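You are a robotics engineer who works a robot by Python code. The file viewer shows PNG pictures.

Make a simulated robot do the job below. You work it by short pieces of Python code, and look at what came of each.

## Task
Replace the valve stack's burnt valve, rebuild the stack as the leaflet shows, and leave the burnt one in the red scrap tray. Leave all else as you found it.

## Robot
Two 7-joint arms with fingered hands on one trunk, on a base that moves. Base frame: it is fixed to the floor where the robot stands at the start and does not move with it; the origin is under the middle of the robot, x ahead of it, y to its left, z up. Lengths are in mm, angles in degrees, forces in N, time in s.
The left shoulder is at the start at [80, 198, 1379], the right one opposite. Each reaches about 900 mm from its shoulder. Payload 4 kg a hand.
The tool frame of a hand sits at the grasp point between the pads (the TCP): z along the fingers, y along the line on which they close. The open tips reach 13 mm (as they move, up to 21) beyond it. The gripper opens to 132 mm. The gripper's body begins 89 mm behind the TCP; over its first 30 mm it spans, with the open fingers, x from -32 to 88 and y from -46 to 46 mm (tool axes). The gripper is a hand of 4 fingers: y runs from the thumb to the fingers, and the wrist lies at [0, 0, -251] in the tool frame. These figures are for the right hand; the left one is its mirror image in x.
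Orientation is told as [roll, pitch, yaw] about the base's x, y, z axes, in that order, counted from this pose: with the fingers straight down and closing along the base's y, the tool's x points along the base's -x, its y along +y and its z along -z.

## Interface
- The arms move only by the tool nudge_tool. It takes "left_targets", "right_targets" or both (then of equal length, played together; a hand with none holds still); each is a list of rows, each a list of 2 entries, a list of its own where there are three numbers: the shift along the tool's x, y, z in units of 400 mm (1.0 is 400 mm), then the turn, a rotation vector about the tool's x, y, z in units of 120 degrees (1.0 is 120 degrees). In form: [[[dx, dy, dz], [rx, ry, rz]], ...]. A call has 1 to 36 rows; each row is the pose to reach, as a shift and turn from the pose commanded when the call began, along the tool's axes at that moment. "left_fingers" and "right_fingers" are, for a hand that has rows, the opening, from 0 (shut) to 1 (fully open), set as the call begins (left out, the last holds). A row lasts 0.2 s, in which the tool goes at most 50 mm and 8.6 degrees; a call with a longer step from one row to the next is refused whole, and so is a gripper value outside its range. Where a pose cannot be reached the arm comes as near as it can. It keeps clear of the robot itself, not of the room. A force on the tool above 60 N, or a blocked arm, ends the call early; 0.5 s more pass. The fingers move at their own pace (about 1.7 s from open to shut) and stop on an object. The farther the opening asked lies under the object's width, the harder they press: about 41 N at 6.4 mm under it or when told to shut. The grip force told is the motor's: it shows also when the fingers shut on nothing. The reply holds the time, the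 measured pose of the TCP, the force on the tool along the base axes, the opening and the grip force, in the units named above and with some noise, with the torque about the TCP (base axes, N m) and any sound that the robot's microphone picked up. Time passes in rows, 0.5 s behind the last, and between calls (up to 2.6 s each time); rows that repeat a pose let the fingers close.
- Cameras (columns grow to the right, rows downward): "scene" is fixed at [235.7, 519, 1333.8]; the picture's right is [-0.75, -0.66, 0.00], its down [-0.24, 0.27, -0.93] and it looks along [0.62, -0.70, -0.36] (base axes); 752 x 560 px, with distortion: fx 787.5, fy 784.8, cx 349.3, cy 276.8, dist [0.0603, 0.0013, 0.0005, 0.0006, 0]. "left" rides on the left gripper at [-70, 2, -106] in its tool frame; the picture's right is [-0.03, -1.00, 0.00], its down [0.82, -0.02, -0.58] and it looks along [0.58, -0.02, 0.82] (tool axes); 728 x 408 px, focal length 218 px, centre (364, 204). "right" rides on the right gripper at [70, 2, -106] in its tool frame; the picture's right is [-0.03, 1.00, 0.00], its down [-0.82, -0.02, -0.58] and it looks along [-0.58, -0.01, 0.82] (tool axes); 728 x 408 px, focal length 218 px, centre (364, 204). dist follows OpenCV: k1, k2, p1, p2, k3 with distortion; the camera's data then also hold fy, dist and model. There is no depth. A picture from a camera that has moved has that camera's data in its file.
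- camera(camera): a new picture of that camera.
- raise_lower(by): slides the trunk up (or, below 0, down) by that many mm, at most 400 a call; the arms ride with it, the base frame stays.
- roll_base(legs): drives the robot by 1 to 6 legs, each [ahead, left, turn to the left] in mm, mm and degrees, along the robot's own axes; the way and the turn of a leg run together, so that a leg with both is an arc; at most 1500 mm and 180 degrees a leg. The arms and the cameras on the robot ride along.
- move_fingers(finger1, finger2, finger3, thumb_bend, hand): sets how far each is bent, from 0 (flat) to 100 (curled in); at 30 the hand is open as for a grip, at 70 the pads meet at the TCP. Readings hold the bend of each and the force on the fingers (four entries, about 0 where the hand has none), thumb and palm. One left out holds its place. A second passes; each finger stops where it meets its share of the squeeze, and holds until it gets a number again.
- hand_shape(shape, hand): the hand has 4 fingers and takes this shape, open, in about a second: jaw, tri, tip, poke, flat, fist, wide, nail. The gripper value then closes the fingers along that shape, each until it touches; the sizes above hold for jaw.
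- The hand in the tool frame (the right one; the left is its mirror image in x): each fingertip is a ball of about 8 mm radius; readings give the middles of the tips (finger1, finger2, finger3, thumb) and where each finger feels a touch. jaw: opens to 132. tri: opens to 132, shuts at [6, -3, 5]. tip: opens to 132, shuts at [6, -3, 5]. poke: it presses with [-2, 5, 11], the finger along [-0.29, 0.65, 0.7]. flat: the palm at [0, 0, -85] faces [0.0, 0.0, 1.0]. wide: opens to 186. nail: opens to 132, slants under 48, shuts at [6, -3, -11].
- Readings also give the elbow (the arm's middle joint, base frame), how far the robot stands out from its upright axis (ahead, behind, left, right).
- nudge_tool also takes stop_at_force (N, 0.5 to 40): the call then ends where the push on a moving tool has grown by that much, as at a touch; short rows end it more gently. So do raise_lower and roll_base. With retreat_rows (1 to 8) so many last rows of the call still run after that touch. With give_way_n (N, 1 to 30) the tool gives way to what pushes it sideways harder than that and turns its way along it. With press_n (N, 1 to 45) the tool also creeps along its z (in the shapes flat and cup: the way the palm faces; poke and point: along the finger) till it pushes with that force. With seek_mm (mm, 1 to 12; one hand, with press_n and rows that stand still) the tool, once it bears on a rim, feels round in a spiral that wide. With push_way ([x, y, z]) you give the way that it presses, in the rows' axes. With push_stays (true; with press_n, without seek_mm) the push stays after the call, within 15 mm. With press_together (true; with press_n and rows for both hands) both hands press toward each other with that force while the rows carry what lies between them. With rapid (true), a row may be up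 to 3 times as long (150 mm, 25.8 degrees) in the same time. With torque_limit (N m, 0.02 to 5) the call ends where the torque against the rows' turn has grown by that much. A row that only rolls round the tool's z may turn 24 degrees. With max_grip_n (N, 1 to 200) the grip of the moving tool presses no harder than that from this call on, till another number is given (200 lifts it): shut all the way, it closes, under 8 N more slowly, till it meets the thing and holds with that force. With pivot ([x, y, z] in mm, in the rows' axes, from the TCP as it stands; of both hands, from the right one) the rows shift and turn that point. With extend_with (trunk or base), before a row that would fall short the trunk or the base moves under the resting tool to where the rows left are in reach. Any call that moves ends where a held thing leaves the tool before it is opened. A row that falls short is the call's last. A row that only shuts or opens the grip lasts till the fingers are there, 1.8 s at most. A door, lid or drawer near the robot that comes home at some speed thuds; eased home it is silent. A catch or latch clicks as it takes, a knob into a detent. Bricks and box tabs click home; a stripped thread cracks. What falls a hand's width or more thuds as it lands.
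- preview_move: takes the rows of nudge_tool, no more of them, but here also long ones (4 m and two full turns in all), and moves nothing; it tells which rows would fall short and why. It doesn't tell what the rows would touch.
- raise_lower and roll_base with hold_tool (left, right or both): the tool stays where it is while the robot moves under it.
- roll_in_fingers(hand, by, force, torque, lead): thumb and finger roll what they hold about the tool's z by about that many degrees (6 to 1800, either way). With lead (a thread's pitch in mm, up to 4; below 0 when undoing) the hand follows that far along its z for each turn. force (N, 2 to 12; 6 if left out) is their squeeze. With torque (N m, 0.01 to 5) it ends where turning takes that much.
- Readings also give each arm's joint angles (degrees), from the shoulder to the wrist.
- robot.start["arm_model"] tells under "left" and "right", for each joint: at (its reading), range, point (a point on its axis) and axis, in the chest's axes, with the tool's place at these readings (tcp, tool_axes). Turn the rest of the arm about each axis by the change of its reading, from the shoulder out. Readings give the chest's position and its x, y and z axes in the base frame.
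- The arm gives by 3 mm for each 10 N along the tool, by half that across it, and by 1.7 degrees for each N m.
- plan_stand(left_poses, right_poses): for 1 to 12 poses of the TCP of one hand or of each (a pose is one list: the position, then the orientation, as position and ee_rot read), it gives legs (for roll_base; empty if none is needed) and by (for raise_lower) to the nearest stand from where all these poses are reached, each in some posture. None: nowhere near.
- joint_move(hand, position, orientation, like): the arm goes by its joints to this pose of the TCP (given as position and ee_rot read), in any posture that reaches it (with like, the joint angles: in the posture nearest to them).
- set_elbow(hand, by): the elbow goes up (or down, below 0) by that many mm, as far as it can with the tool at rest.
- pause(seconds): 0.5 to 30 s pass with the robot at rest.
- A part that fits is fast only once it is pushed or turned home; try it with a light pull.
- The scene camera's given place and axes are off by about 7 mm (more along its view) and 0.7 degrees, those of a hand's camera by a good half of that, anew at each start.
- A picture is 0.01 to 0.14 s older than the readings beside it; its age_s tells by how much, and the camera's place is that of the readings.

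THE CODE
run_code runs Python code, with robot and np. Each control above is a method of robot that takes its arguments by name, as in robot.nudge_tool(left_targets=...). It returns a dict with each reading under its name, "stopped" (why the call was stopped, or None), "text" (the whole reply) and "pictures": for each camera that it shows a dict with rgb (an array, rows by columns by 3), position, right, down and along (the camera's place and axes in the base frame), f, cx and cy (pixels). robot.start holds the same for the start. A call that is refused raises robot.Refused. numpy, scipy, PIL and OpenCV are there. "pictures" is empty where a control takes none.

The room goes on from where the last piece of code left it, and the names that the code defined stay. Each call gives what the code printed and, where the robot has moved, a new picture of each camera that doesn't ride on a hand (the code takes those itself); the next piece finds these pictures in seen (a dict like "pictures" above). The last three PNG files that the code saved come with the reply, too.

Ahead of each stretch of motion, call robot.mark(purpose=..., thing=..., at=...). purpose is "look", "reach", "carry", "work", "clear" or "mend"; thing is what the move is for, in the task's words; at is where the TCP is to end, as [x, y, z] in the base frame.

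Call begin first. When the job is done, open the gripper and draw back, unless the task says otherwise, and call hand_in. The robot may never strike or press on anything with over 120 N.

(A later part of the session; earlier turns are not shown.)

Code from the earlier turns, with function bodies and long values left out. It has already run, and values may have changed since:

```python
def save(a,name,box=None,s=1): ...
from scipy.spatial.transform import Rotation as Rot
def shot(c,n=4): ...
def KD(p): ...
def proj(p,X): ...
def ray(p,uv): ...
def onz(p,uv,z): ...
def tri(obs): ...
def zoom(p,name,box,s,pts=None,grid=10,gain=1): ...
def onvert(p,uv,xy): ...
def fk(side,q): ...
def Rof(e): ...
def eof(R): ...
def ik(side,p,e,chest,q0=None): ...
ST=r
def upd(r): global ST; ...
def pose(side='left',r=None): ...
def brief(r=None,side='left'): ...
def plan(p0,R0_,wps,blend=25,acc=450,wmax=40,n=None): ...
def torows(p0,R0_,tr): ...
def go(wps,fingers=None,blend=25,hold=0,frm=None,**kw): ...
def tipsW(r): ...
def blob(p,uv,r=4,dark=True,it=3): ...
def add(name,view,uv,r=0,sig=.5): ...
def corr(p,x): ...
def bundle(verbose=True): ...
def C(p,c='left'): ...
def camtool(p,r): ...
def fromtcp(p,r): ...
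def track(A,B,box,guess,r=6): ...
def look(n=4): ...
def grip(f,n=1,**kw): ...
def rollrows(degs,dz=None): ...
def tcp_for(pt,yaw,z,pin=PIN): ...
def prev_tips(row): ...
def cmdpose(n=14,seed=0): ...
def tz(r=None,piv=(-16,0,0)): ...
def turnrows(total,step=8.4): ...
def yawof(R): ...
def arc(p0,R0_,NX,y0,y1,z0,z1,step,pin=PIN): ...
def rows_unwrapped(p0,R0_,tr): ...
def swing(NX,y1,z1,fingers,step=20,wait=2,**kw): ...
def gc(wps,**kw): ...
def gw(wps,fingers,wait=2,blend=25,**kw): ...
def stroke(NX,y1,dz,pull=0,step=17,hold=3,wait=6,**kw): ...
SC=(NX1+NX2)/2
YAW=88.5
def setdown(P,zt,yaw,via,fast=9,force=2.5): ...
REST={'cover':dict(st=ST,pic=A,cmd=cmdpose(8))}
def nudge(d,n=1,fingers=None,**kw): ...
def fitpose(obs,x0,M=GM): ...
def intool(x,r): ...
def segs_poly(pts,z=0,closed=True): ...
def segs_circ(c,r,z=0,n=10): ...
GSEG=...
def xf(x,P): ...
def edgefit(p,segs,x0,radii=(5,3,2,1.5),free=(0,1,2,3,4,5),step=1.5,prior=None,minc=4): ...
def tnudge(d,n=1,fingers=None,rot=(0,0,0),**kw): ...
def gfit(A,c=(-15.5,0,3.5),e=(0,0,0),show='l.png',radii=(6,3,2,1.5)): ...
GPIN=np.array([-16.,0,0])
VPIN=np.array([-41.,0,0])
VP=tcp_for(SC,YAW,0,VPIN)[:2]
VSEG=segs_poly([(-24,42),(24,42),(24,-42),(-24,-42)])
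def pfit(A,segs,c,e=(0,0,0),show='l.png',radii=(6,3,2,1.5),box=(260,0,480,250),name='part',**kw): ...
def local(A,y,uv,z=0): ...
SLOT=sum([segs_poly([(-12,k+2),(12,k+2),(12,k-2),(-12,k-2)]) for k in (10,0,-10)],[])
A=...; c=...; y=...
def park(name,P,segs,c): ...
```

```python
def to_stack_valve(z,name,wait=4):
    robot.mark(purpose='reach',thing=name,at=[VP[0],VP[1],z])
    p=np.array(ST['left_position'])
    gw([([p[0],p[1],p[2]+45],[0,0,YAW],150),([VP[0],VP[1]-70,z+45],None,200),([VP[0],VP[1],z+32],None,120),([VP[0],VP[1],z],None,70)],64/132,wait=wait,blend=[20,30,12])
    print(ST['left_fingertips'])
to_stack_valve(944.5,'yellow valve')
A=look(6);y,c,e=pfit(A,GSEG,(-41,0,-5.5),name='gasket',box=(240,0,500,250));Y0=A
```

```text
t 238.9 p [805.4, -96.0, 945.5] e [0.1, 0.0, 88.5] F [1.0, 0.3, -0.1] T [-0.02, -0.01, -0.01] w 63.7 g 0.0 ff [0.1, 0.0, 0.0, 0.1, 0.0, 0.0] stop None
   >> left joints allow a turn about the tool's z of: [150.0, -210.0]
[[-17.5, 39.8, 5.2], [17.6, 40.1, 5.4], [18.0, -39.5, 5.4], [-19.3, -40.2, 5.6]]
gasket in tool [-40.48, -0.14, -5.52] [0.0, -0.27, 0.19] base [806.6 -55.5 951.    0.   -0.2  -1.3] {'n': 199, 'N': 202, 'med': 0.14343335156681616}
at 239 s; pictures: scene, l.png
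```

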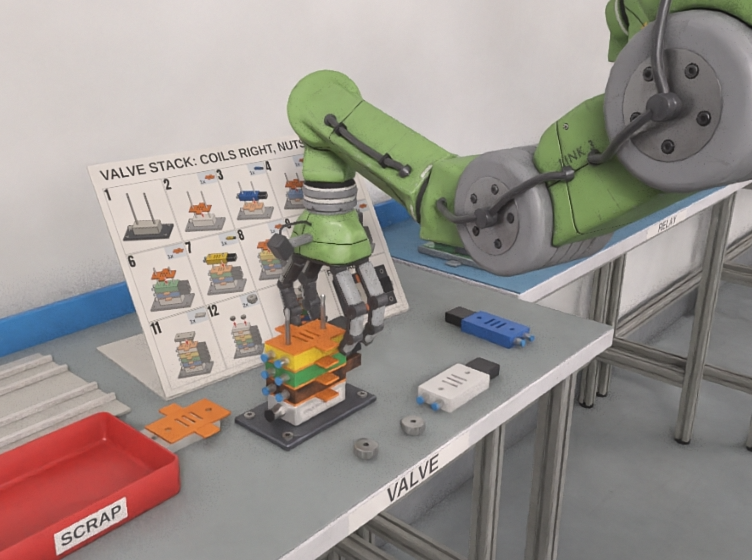

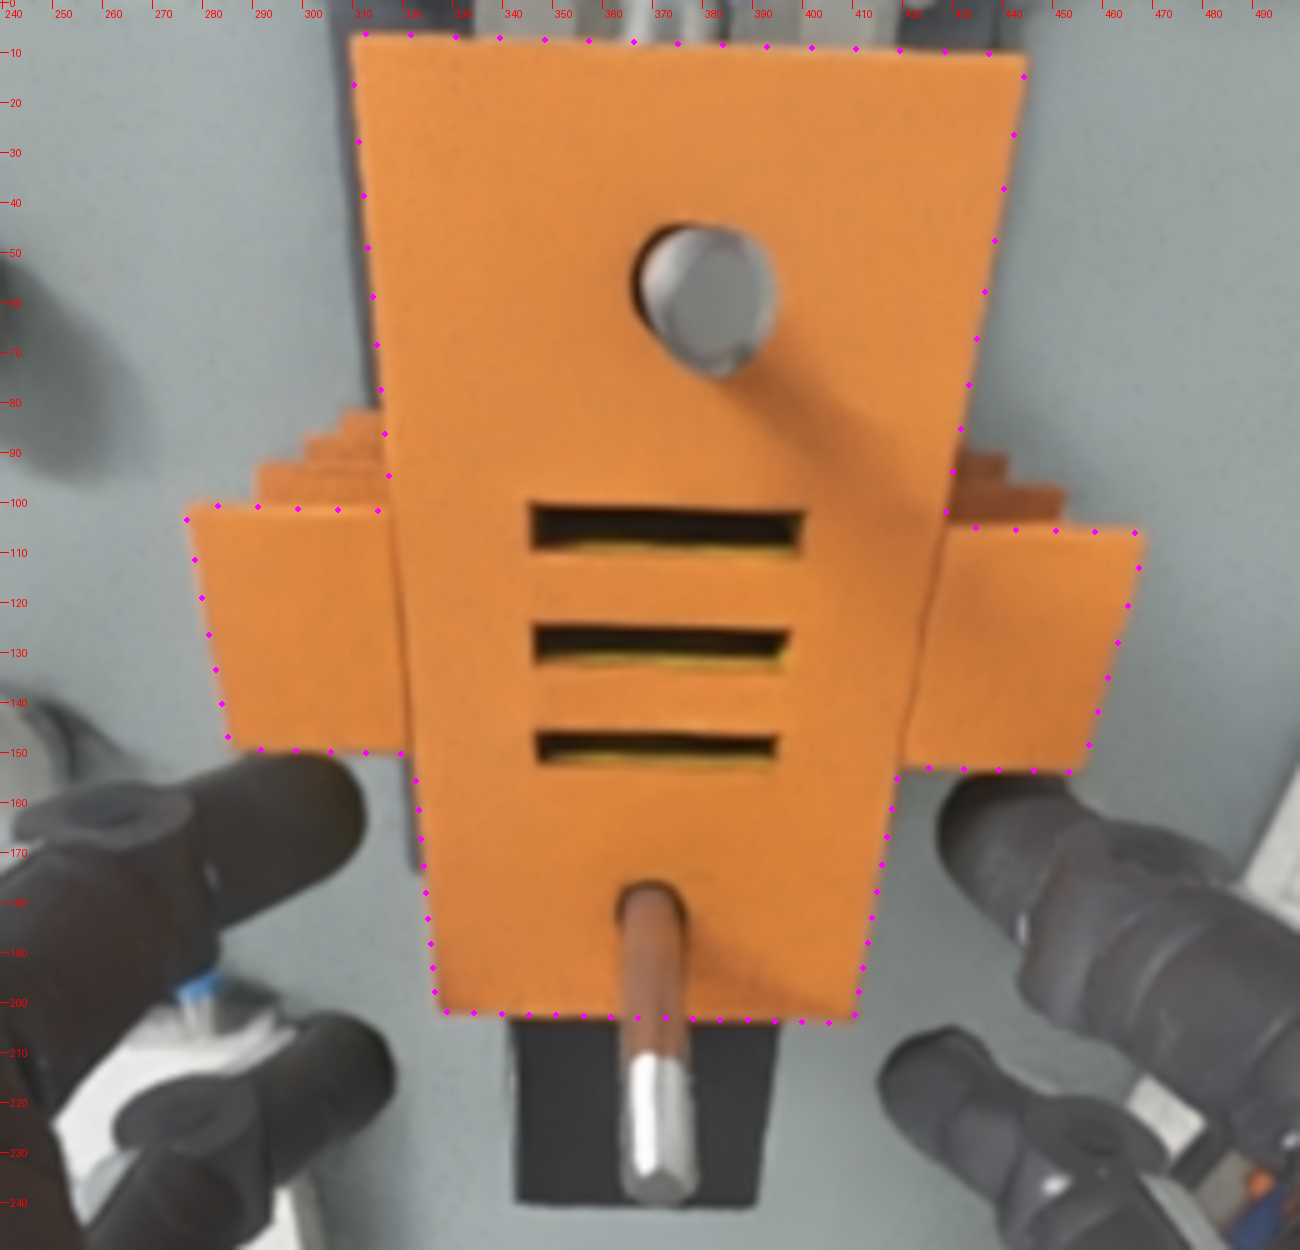

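```python
def take_from_stack(name,P):
    grip(0,3,max_grip_n=18);print(ST.get('left_touch'))
    A=look(4);y,c,e=pfit(A,GSEG,(-40.5,0,-5.5),show='m.png',name='gasket',box=(240,0,500,250))
    t=tcp_for(P,YAW,868,VPIN);robot.mark(purpose='carry',thing=name,at=list(t))
    assert min(ST['left_finger forces'][:3])>3
    p0,R0_,_=cmdpose(8);print(p0,eof(R0_))
    go([([p0[0],p0[1],1017],None,25)],frm=(p0,R0_),stop_at_force=10,hold=2);print(ST.get('left_mean force'))
    A=look(6);y,c,e=pfit(A,GSEG,c,name='gasket',box=(240,0,500,250))
    S=C(shot('scene',6),'scene');zoom(S,'b.png',(240,250,380,400),7)
    return A,c
PE=np.array([815,-220.])
Y2,c=take_from_stack('yellow valve',PE)
```

```text
t 240.7 p [805.6, -96.0, 945.7] e [0.2, 0.0, 88.4] F [0.7, 0.2, 0.3] T [0.05, 0.0, 0.01] w 39.7 g 18.1 ff [5.7, 6.6, 6.3, 0.1, 6.1, 0.0] stop None
   >> left joints allow a turn about the tool's z of: [150.0, -210.0]
[[-17.7, 30.2, 4.3], [17.6, 23.5, 6.1], [17.5, -21.9, 5.0], [-19.2, -28.6, 5.2]]
[[-18.7, 24.1, 5.4], [18.4, 16.7, 5.1], [17.9, -16.2, 5.6], [-18.9, -24.4, 4.8]]
gasket in tool [-40.65, 0.07, -5.51] [-0.54, -0.13, 0.23] base [806.7 -55.4 951.2  -0.5   0.1  -1.4] {'n': 199, 'N': 202, 'med': 0.24311118843165577}
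[805.1 -95.5 945.5] [-0.1  0.  88.5]
t 244.2 p [806.5, -95.4, 1015.5] e [0.2, 0.0, 88.5] F [0.1, -0.2, -0.6] T [-0.06, 0.01, -0.01] w 39.2 g 18.0 ff [15.7, 16.1, 15.9, 0.1, 15.9, 0.0] stop None
   >> left joints allow a turn about the tool's z of: [140.0, -230.0]
[-0.32, -0.2, -1.58]
gasket in tool [-40.89, 0.07, -5.43] [-1.48, 0.09, 0.16] base [ 807.5  -54.5 1020.9   -1.5    0.3   -1.3] {'n': 201, 'N': 202, 'med': 0.1307039157868023}
at 244 s; pictures: scene, m.png, l.png, b.png
```

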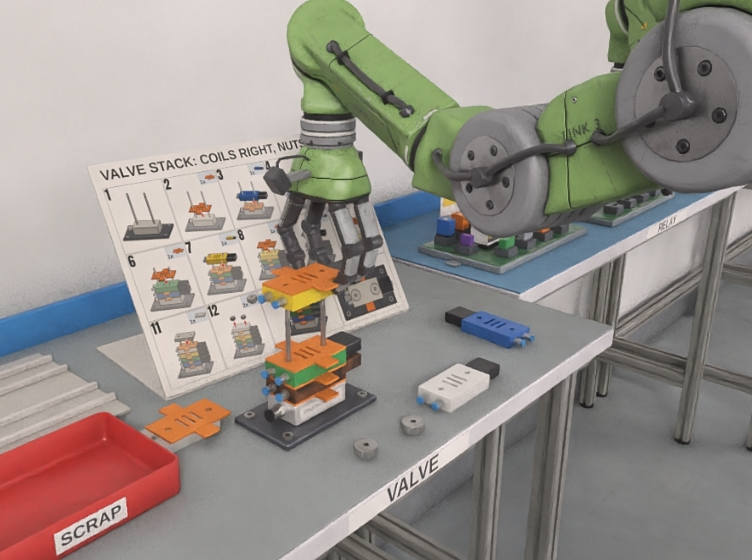

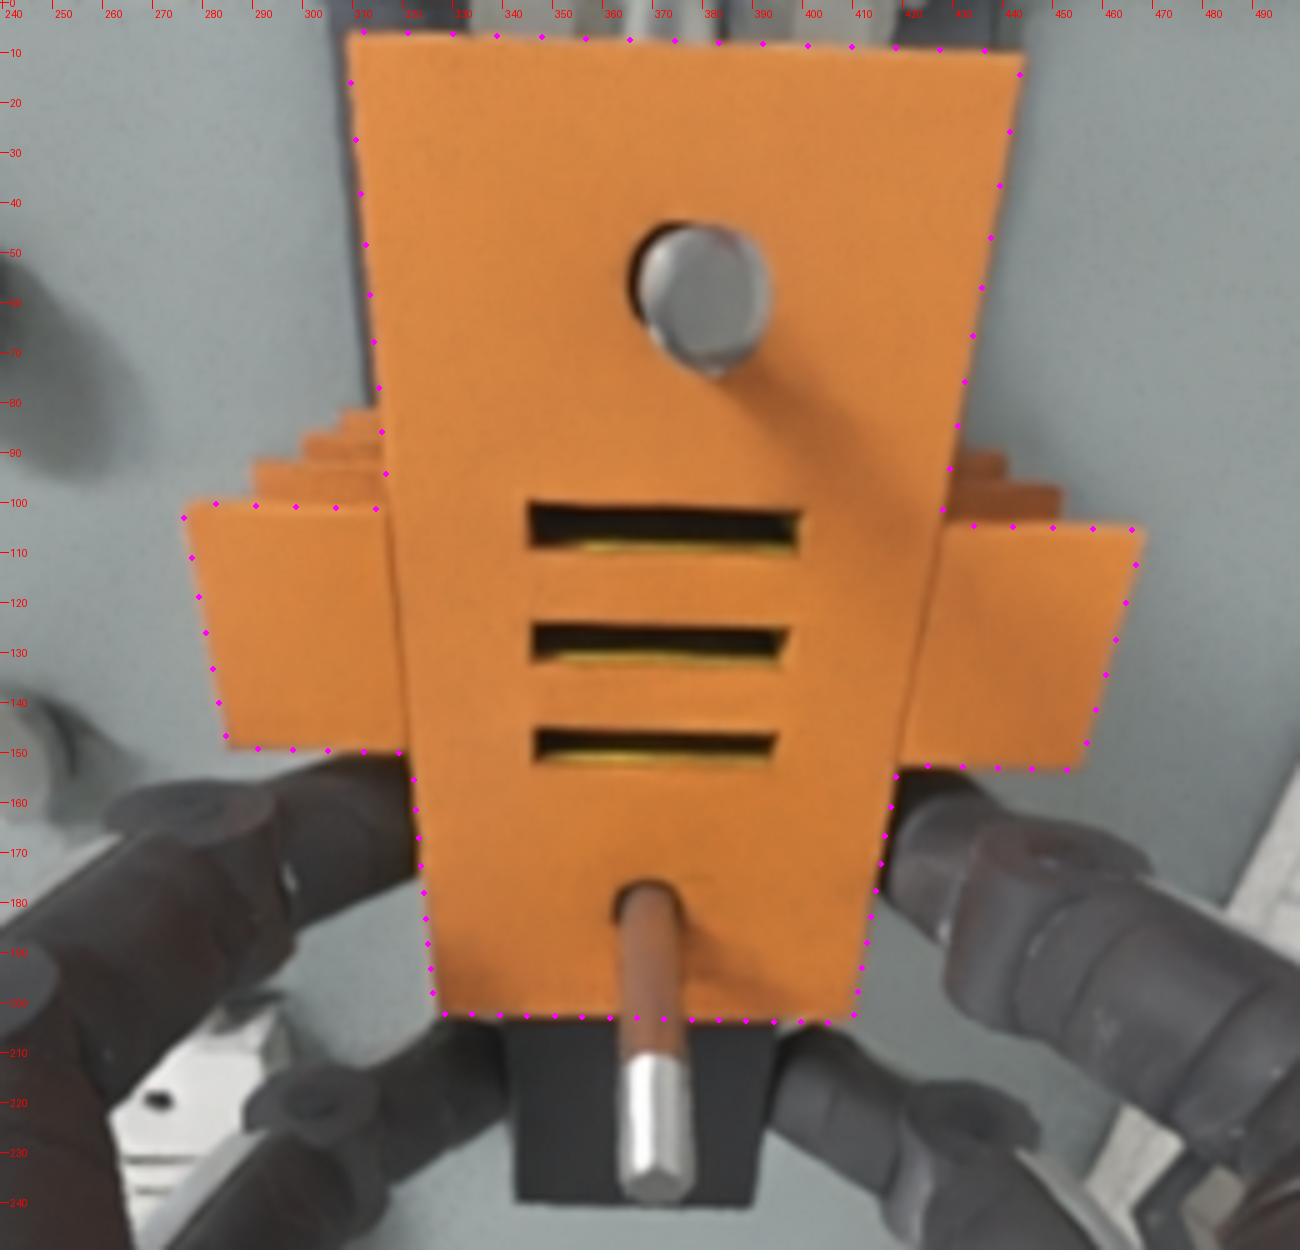

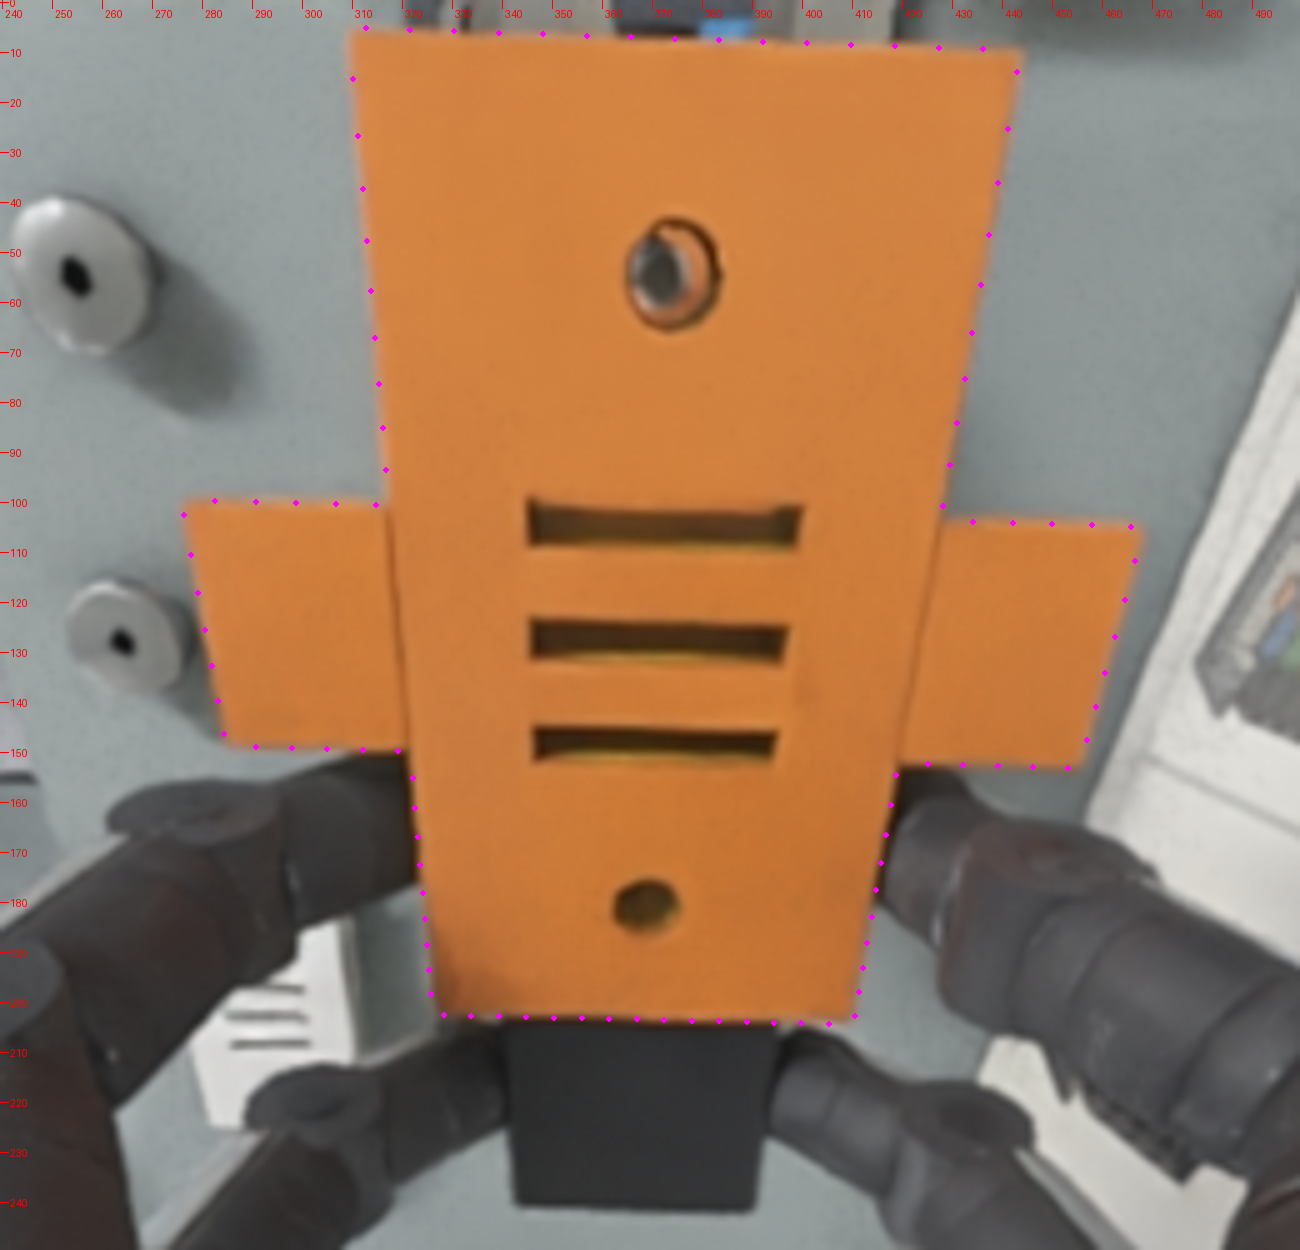

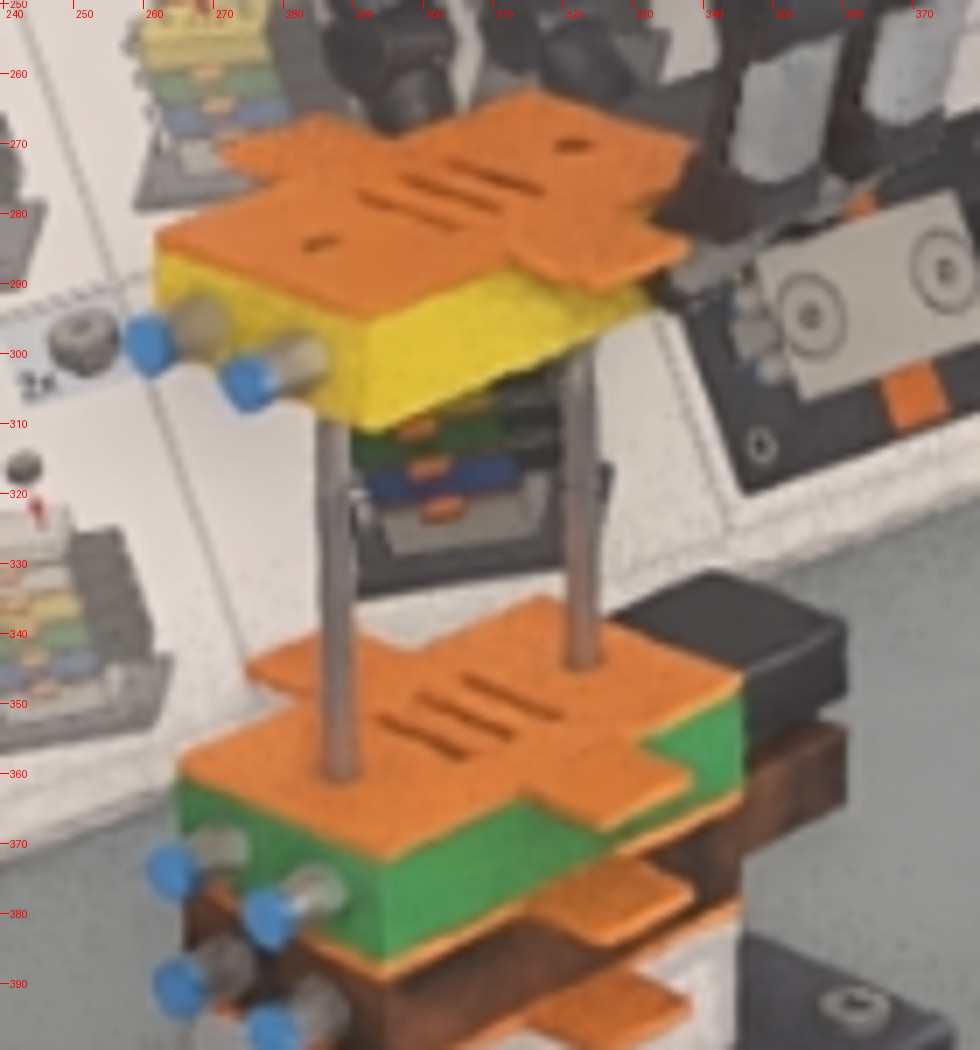

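```python
park('yellow',PE,GSEG,c)
assert 'force on the tool changed' in (ST['stopped'] or '')
to_stack_valve(923.5,'green valve')
A=look(6);y,c,e=pfit(A,GSEG,(-41,0,-5.5),name='gasket',box=(240,0,500,330),show='m.png');G0=A
```

```text
t 246.6 p [813.7, -261.9, 876.8] e [0.2, 0.0, 88.5] F [0.5, 0.0, -2.2] T [-0.04, 0.01, 0.0] w 39.2 g 18.0 ff [15.5, 15.8, 15.7, 0.1, 15.6, 0.0] stop None
   >> left joints allow a turn about the tool's z of: [170.0, -170.0]
t 248.4 p [813.7, -260.4, 865.1] e [0.2, -0.1, 88.5] F [-0.7, -0.8, -1.4] T [0.03, 0.03, 0.01] w 39.2 g 18.3 ff [15.9, 15.7, 15.5, 0.0, 16.2, 0.0] stop stopped in row 6 (left hand): the force on the tool changed by as much as was asked; the commanded pose now lies on the row's line, as far along as the tool got
   >> left joints allow a turn about the tool's z of: [170.0, -170.0]
   >> stopped in row 6 (left hand): the force on the tool changed by as much as was asked; the commanded pose now lies on the row's line, as far along as the tool got
part in tool [-41.24, 0.2, -5.8] [-1.04, -0.1, 0.28] base [ 814.6 -219.2  871.    -0.9    0.1   -1.2] {'n': 202, 'N': 202, 'med': 0.13456941680974427}
[ 814.1 -261.3  867.5]
t 252.8 p [804.5, -96.2, 923.1] e [0.2, -0.1, 88.5] F [0.7, 0.2, 0.5] T [0.01, 0.01, 0.01] w 63.8 g 0.0 ff [0.1, 0.0, 0.0, 0.0, 0.0, 0.0] stop None
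   >> left joints allow a turn about the tool's z of: [150.0, -210.0]
[[-18.1, 39.7, 4.8], [18.2, 39.6, 5.3], [17.3, -40.3, 5.2], [-18.9, -39.3, 5.6]]
gasket in tool [-41.57, -0.46, -5.84] [0.09, -0.54, 0.16] base [806.1 -54.7 929.    0.2  -0.3  -1.3] {'n': 197, 'N': 202, 'med': 0.13569814919687356}
at 253 s; pictures: scene, l.png, m.png
```

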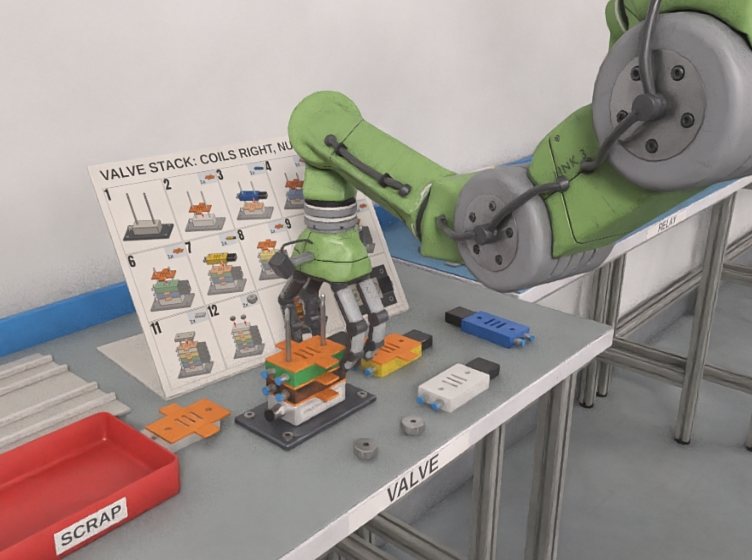

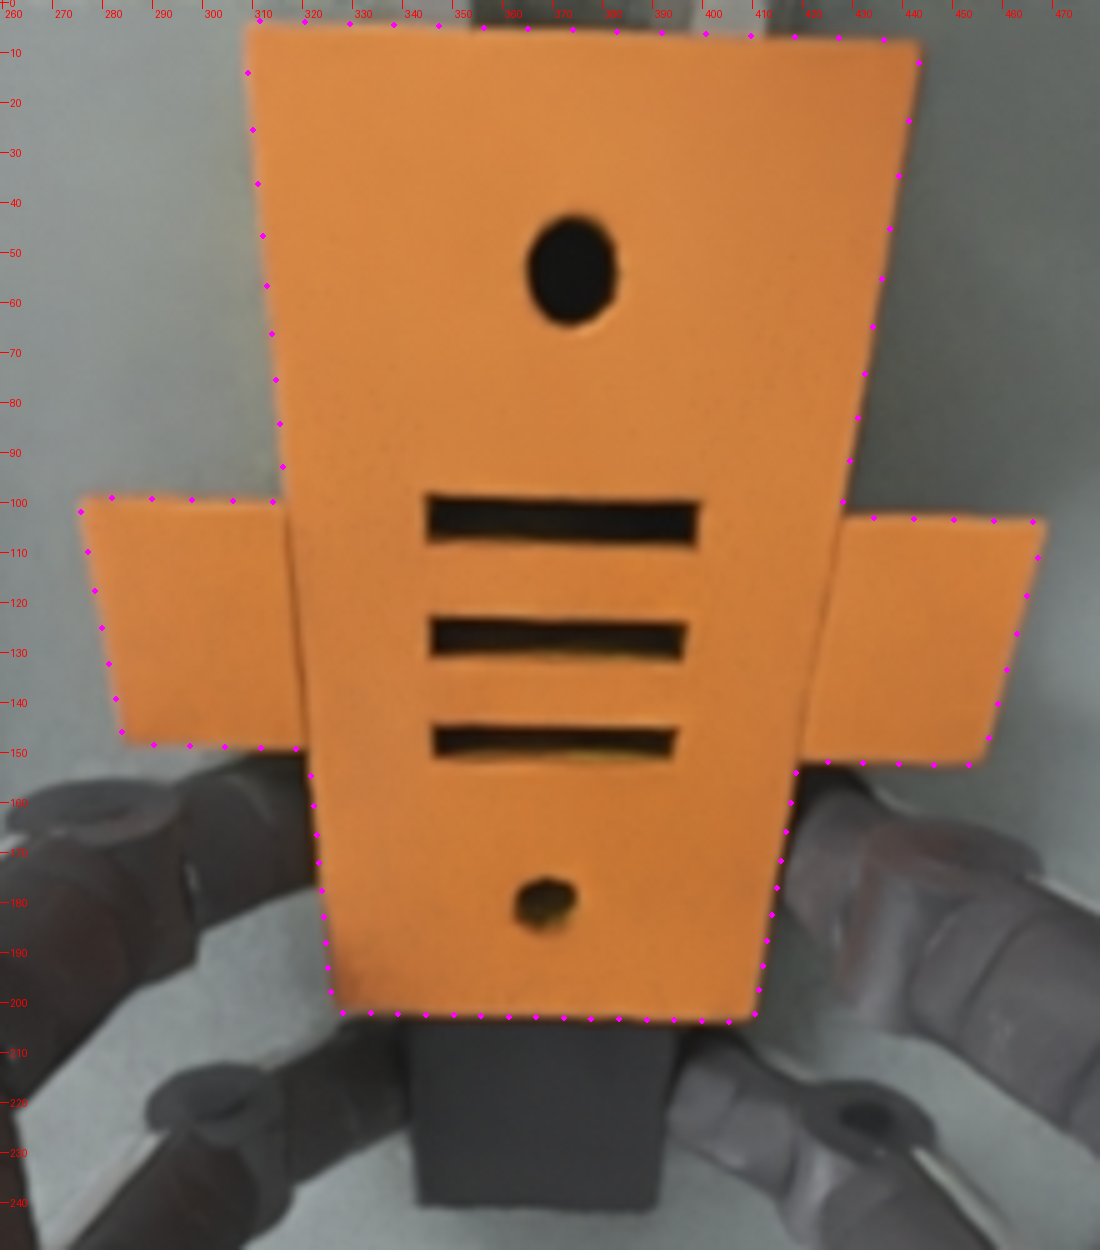

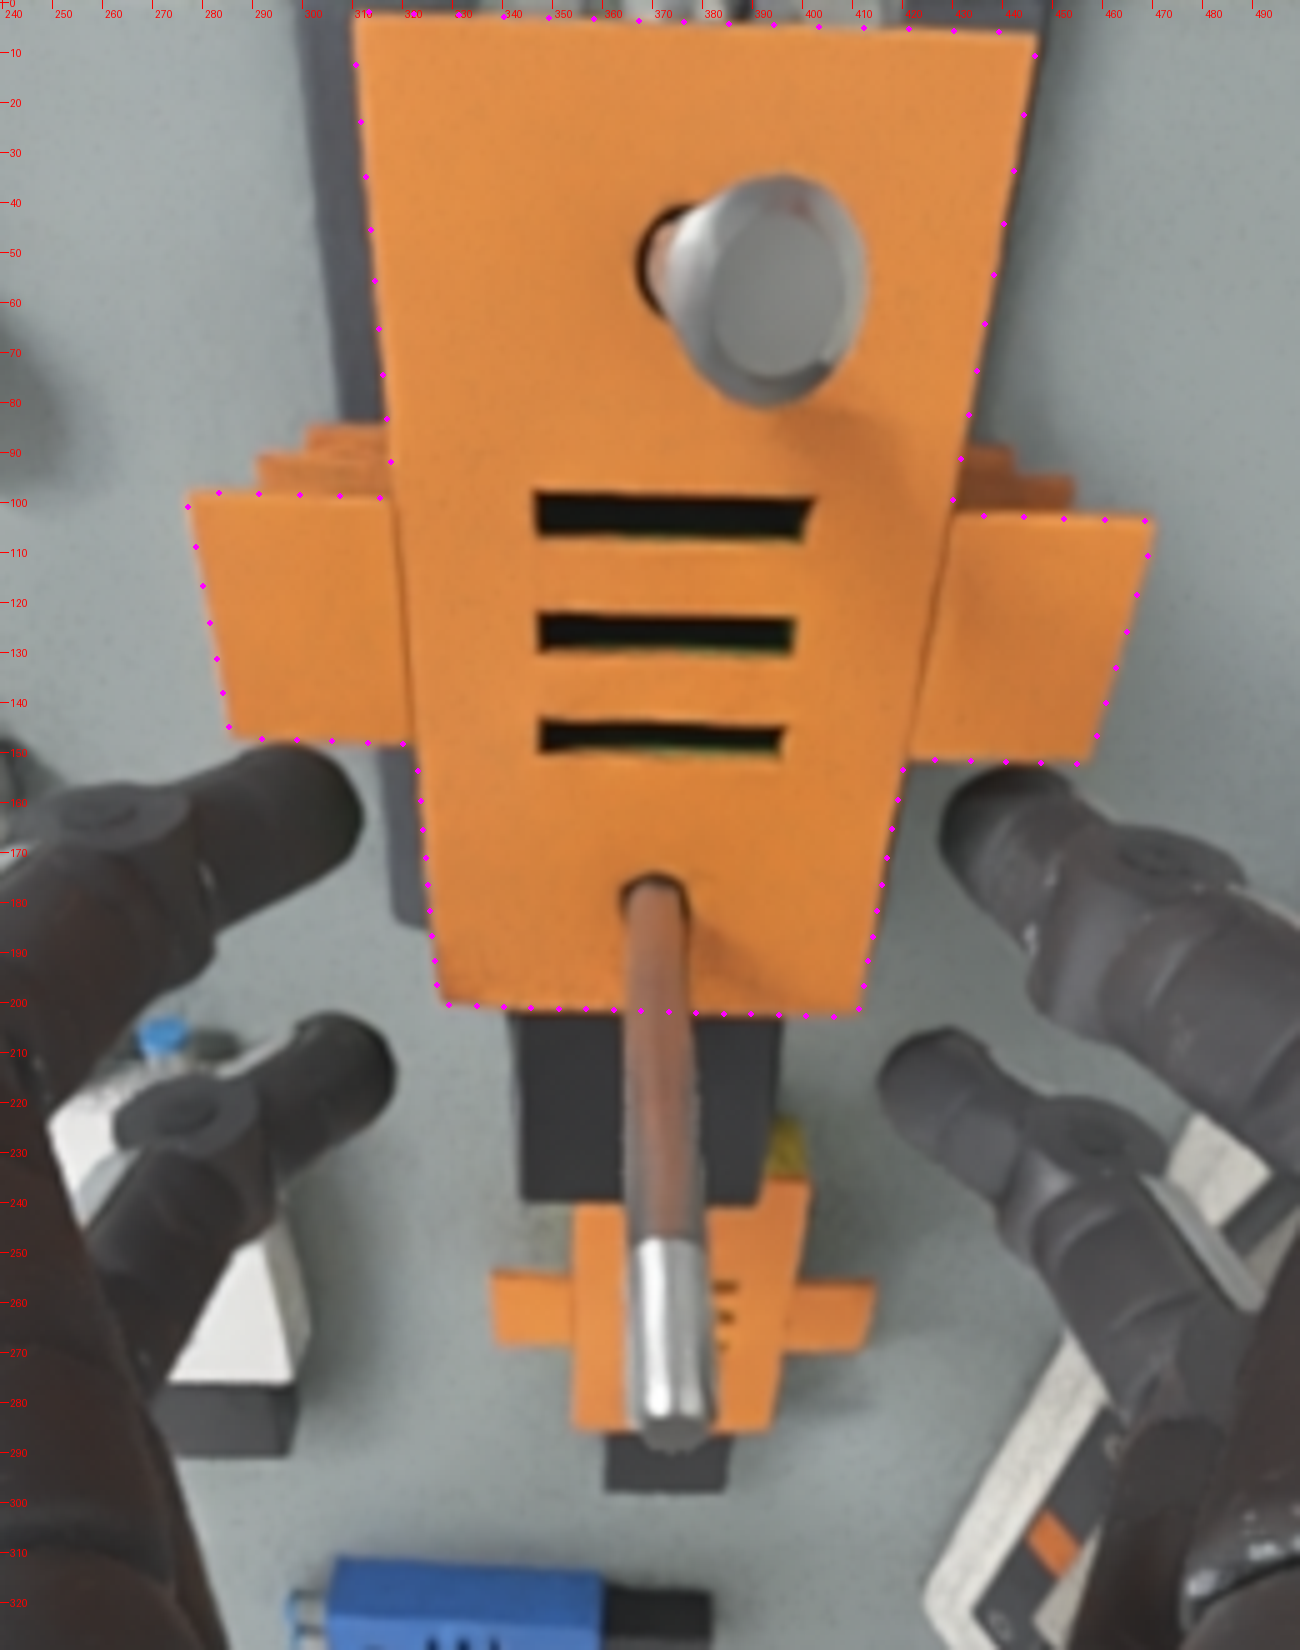

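```python
PB=np.array([712,115.])
G2p,c=take_from_stack('green valve',PB)
assert ST['stopped'] is None
park('green',PB,GSEG,c)
S=C(shot('scene',6),'scene');zoom(S,'b.png',(220,270,400,460),6)
```

```text
t 254.7 p [804.3, -96.0, 923.0] e [0.2, -0.1, 88.5] F [0.4, 0.9, 0.6] T [0.06, -0.04, 0.03] w 40.6 g 18.2 ff [15.2, 15.2, 15.8, 0.0, 14.5, 0.1] stop None
   >> left joints allow a turn about the tool's z of: [150.0, -210.0]
[[-17.8, 29.1, 5.4], [17.7, 21.1, 5.2], [17.6, -23.2, 4.4], [-19.1, -30.0, 4.3]]
[[-18.0, 24.7, 5.7], [18.1, 15.6, 5.1], [17.6, -18.3, 5.1], [-18.9, -23.9, 3.5]]
gasket in tool [-41.47, -0.66, -6.01] [-0.04, -0.29, 0.41] base [806.1 -54.6 929.1   0.1  -0.1  -1.1] {'n': 197, 'N': 202, 'med': 0.20949457065409707}
[804.3 -95.1 923.4] [ 0.1 -0.  88.6]
t 259.1 p [805.2, -94.9, 1017.3] e [0.1, 0.0, 88.5] F [0.6, 0.0, -0.9] T [-0.04, -0.02, -0.03] w 40.1 g 17.4 ff [15.1, 15.8, 16.1, 0.1, 14.9, 0.0] stop None
   >> left joints allow a turn about the tool's z of: [140.0, -230.0]
[-0.08, 0.3, -1.22]
gasket in tool [-41.61, -0.62, -5.31] [-1.62, 0.18, 0.31] base [ 806.9  -53.3 1022.6   -1.6    0.3   -1.2] {'n': 202, 'N': 202, 'med': 0.1304361493384711}
t 261.7 p [711.8, 73.1, 875.6] e [0.2, 0.2, 88.6] F [0.0, -0.5, -1.9] T [-0.05, 0.01, 0.0] w 40.1 g 17.6 ff [15.1, 15.7, 16.0, 0.0, 14.8, 0.0] stop None
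   >> left joints allow a turn about the tool's z of: [120.0, -230.0]
t 263.5 p [710.4, 74.6, 865.7] e [0.2, -0.1, 88.7] F [-0.4, 0.4, -0.4] T [-0.02, -0.01, 0.0] w 39.8 g 18.0 ff [15.7, 15.2, 15.7, 0.1, 15.5, 0.0] stop stopped in row 6 (left hand): the force on the tool changed by as much as was asked; the commanded pose now lies on the row's line, as far along as the tool got
   >> left joints allow a turn about the tool's z of: [120.0, -220.0]
   >> stopped in row 6 (left hand): the force on the tool changed by as much as was asked; the commanded pose now lies on the row's line, as far along as the tool got
part in tool [-41.61, -0.54, -5.85] [-0.72, -0.27, 0.35] base [711.9 116.2 871.6  -0.6  -0.1  -0.9] {'n': 202, 'N': 202, 'med': 0.12352316213446991}
[711.   73.8 866.4]
at 264 s; pictures: scene, m.png, l.png, b.png
```

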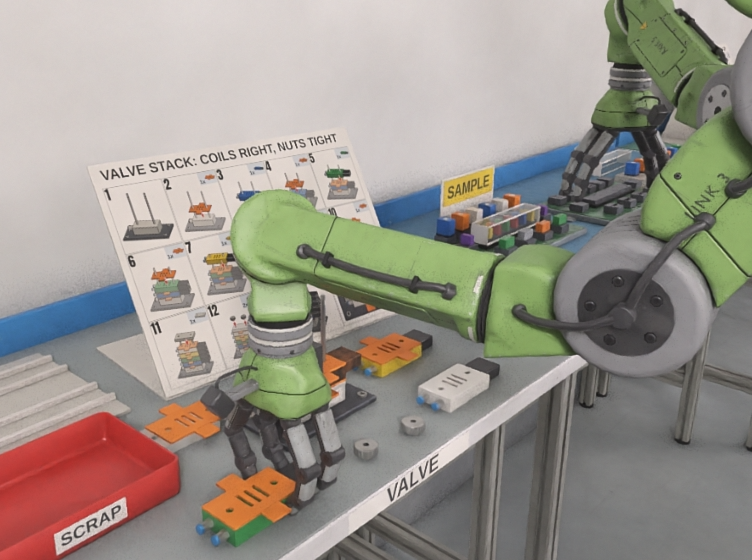

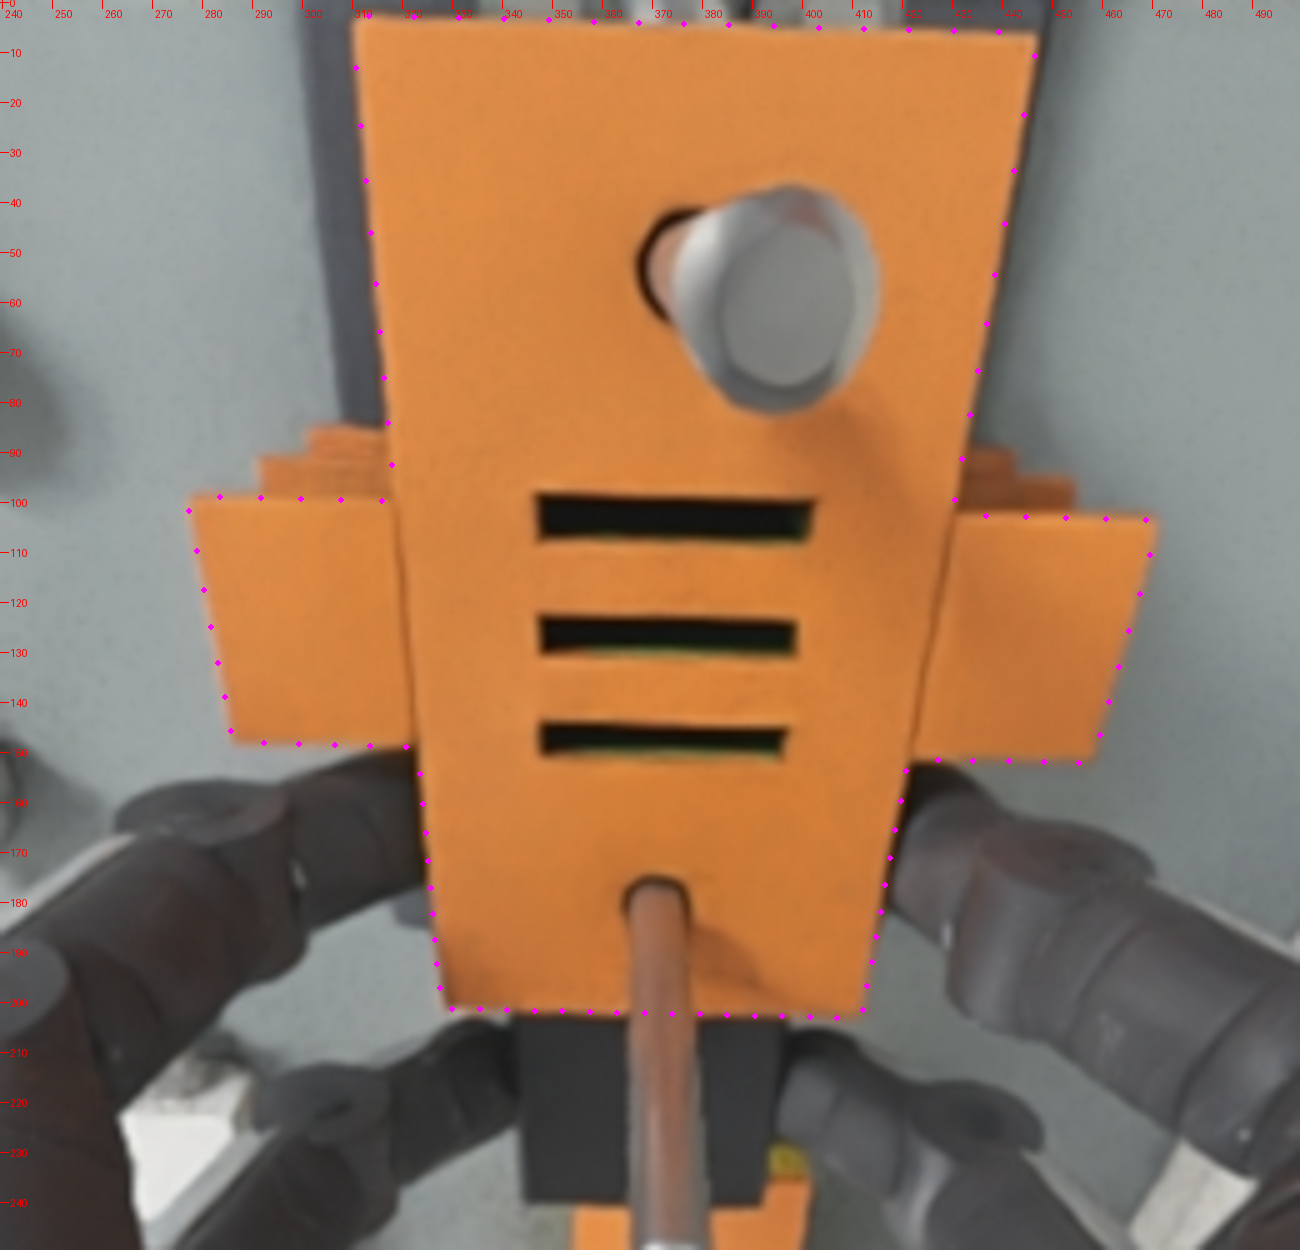

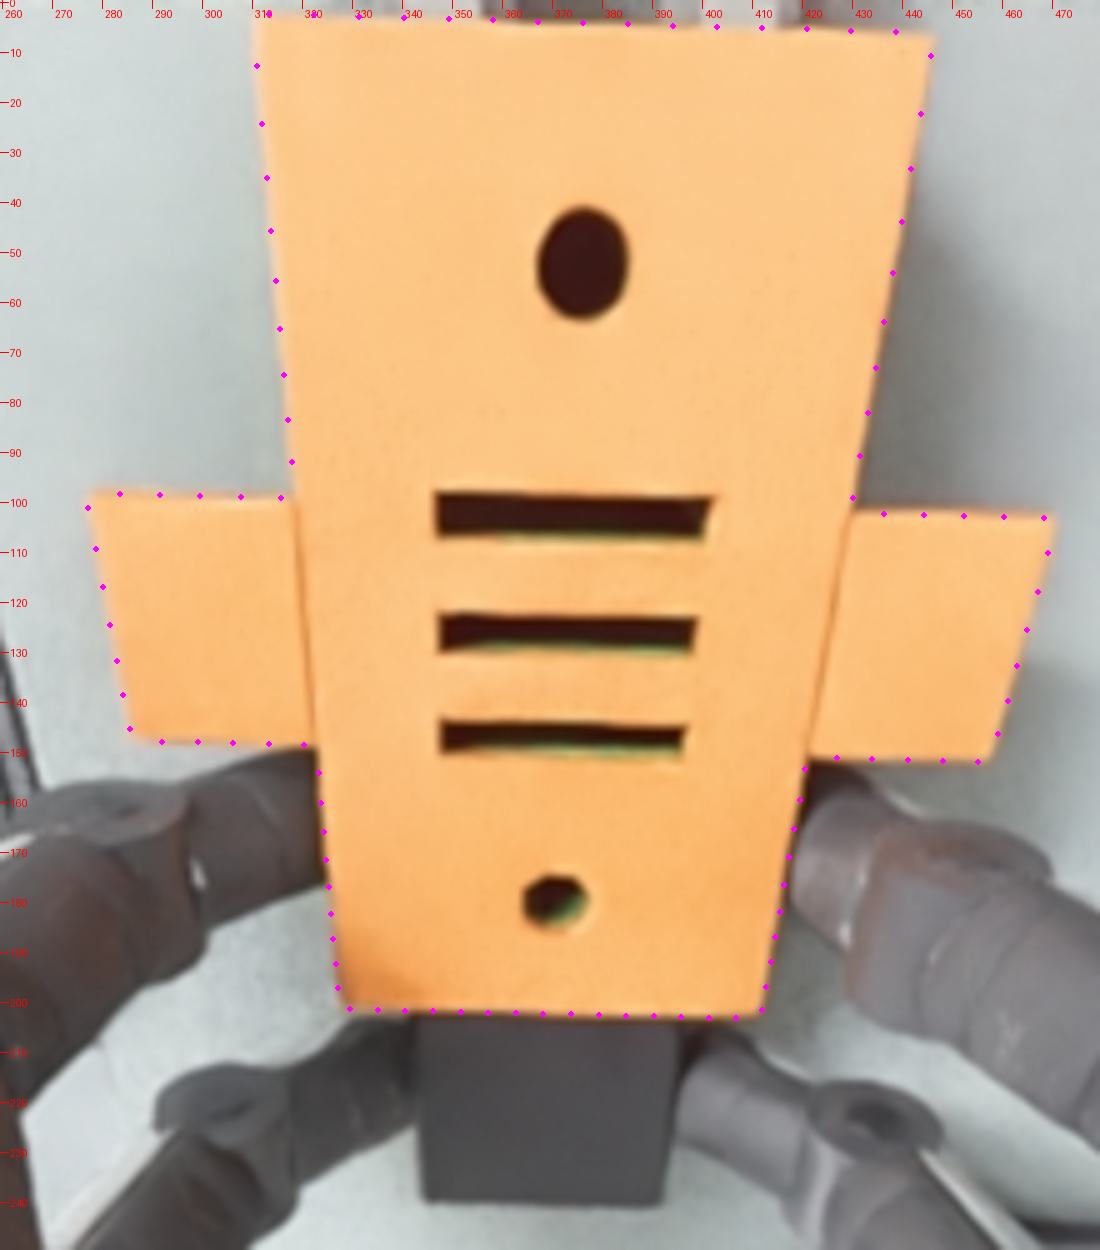

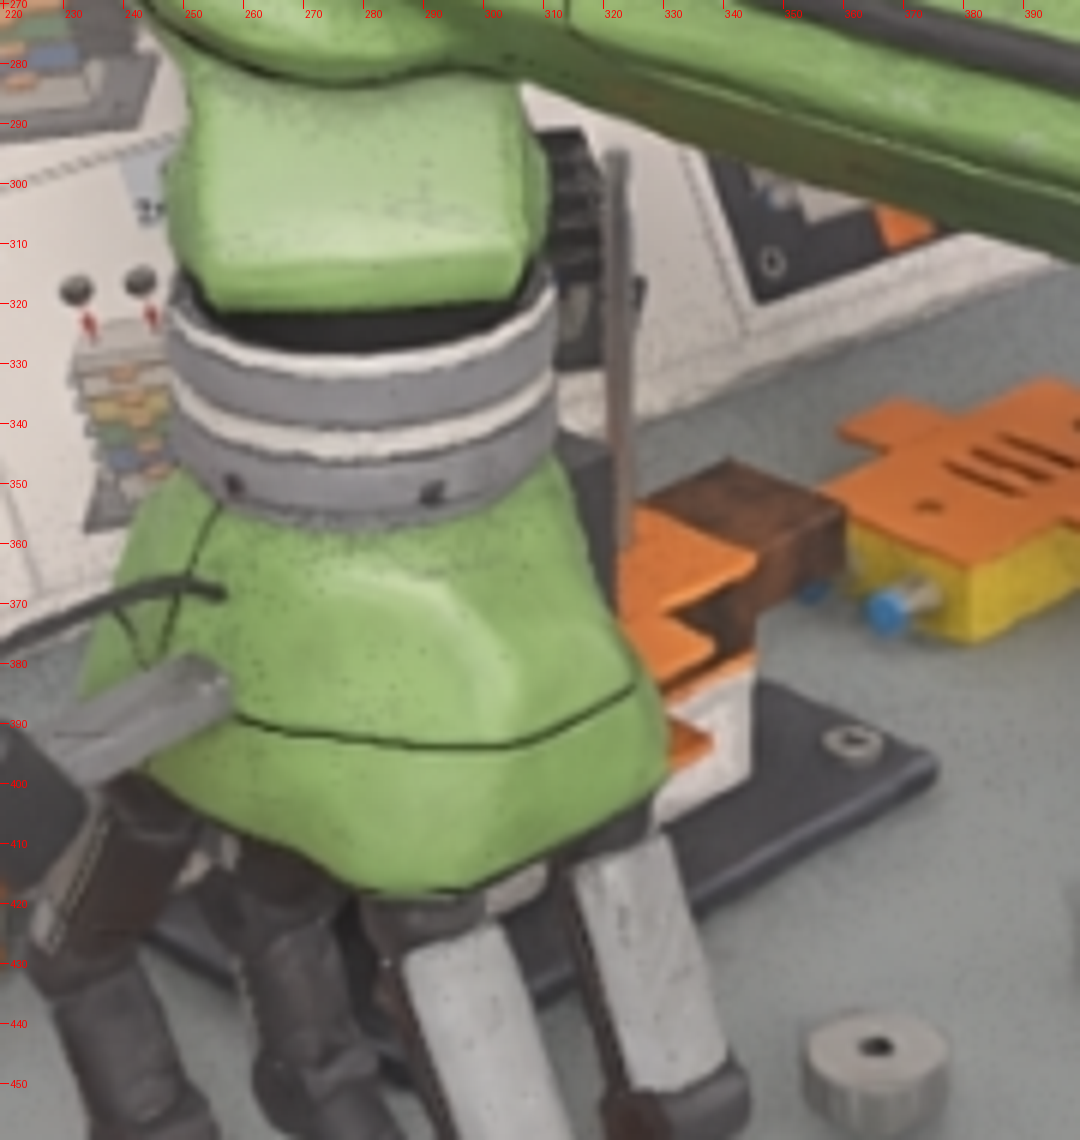

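```python
GP=tcp_for(SC,YAW,0,GPIN)[:2];print(GP)
robot.mark(purpose='reach',thing='gasket on the burnt valve',at=[GP[0],GP[1],913])
p=np.array(ST['left_position'])
gw([([p[0],p[1],915],[0,0,YAW],120),([GP[0]+2,40,950],None,180),([GP[0],GP[1],942],None,150),([GP[0],GP[1],914],None,50)],94/132,wait=4,blend=[20,30,12])
print(ST['left_fingertips'])
A=look(6);y,c,e=gfit(A,(-16,0,5.5))
S=C(shot('scene',6),'scene');zoom(S,'b.png',(220,250,400,440),6)
```

```text
[805.  -70.4]
t 268.7 p [806.2, -68.7, 915.3] e [0.2, -0.1, 88.7] F [-0.3, 0.3, -0.5] T [-0.01, -0.02, -0.01] w 92.2 g 0.0 ff [0.0, 0.0, 0.1, 0.0, 0.0, 0.0] stop None
   >> left joints allow a turn about the tool's z of: [150.0, -210.0]
[[-19.1, 54.7, 4.4], [17.8, 54.7, 5.3], [19.1, -54.3, 6.4], [-18.4, -55.1, 5.0]]
gasket in tool [-15.    0.3   7.1] [-0.2 -0.3  0.1] base [806.2 -53.7 908.2  -0.1  -0.1  -1.2] {'n': 200, 'N': 202, 'med': 0.14045295232635047}
at 269 s; pictures: scene, l.png, b.png
```

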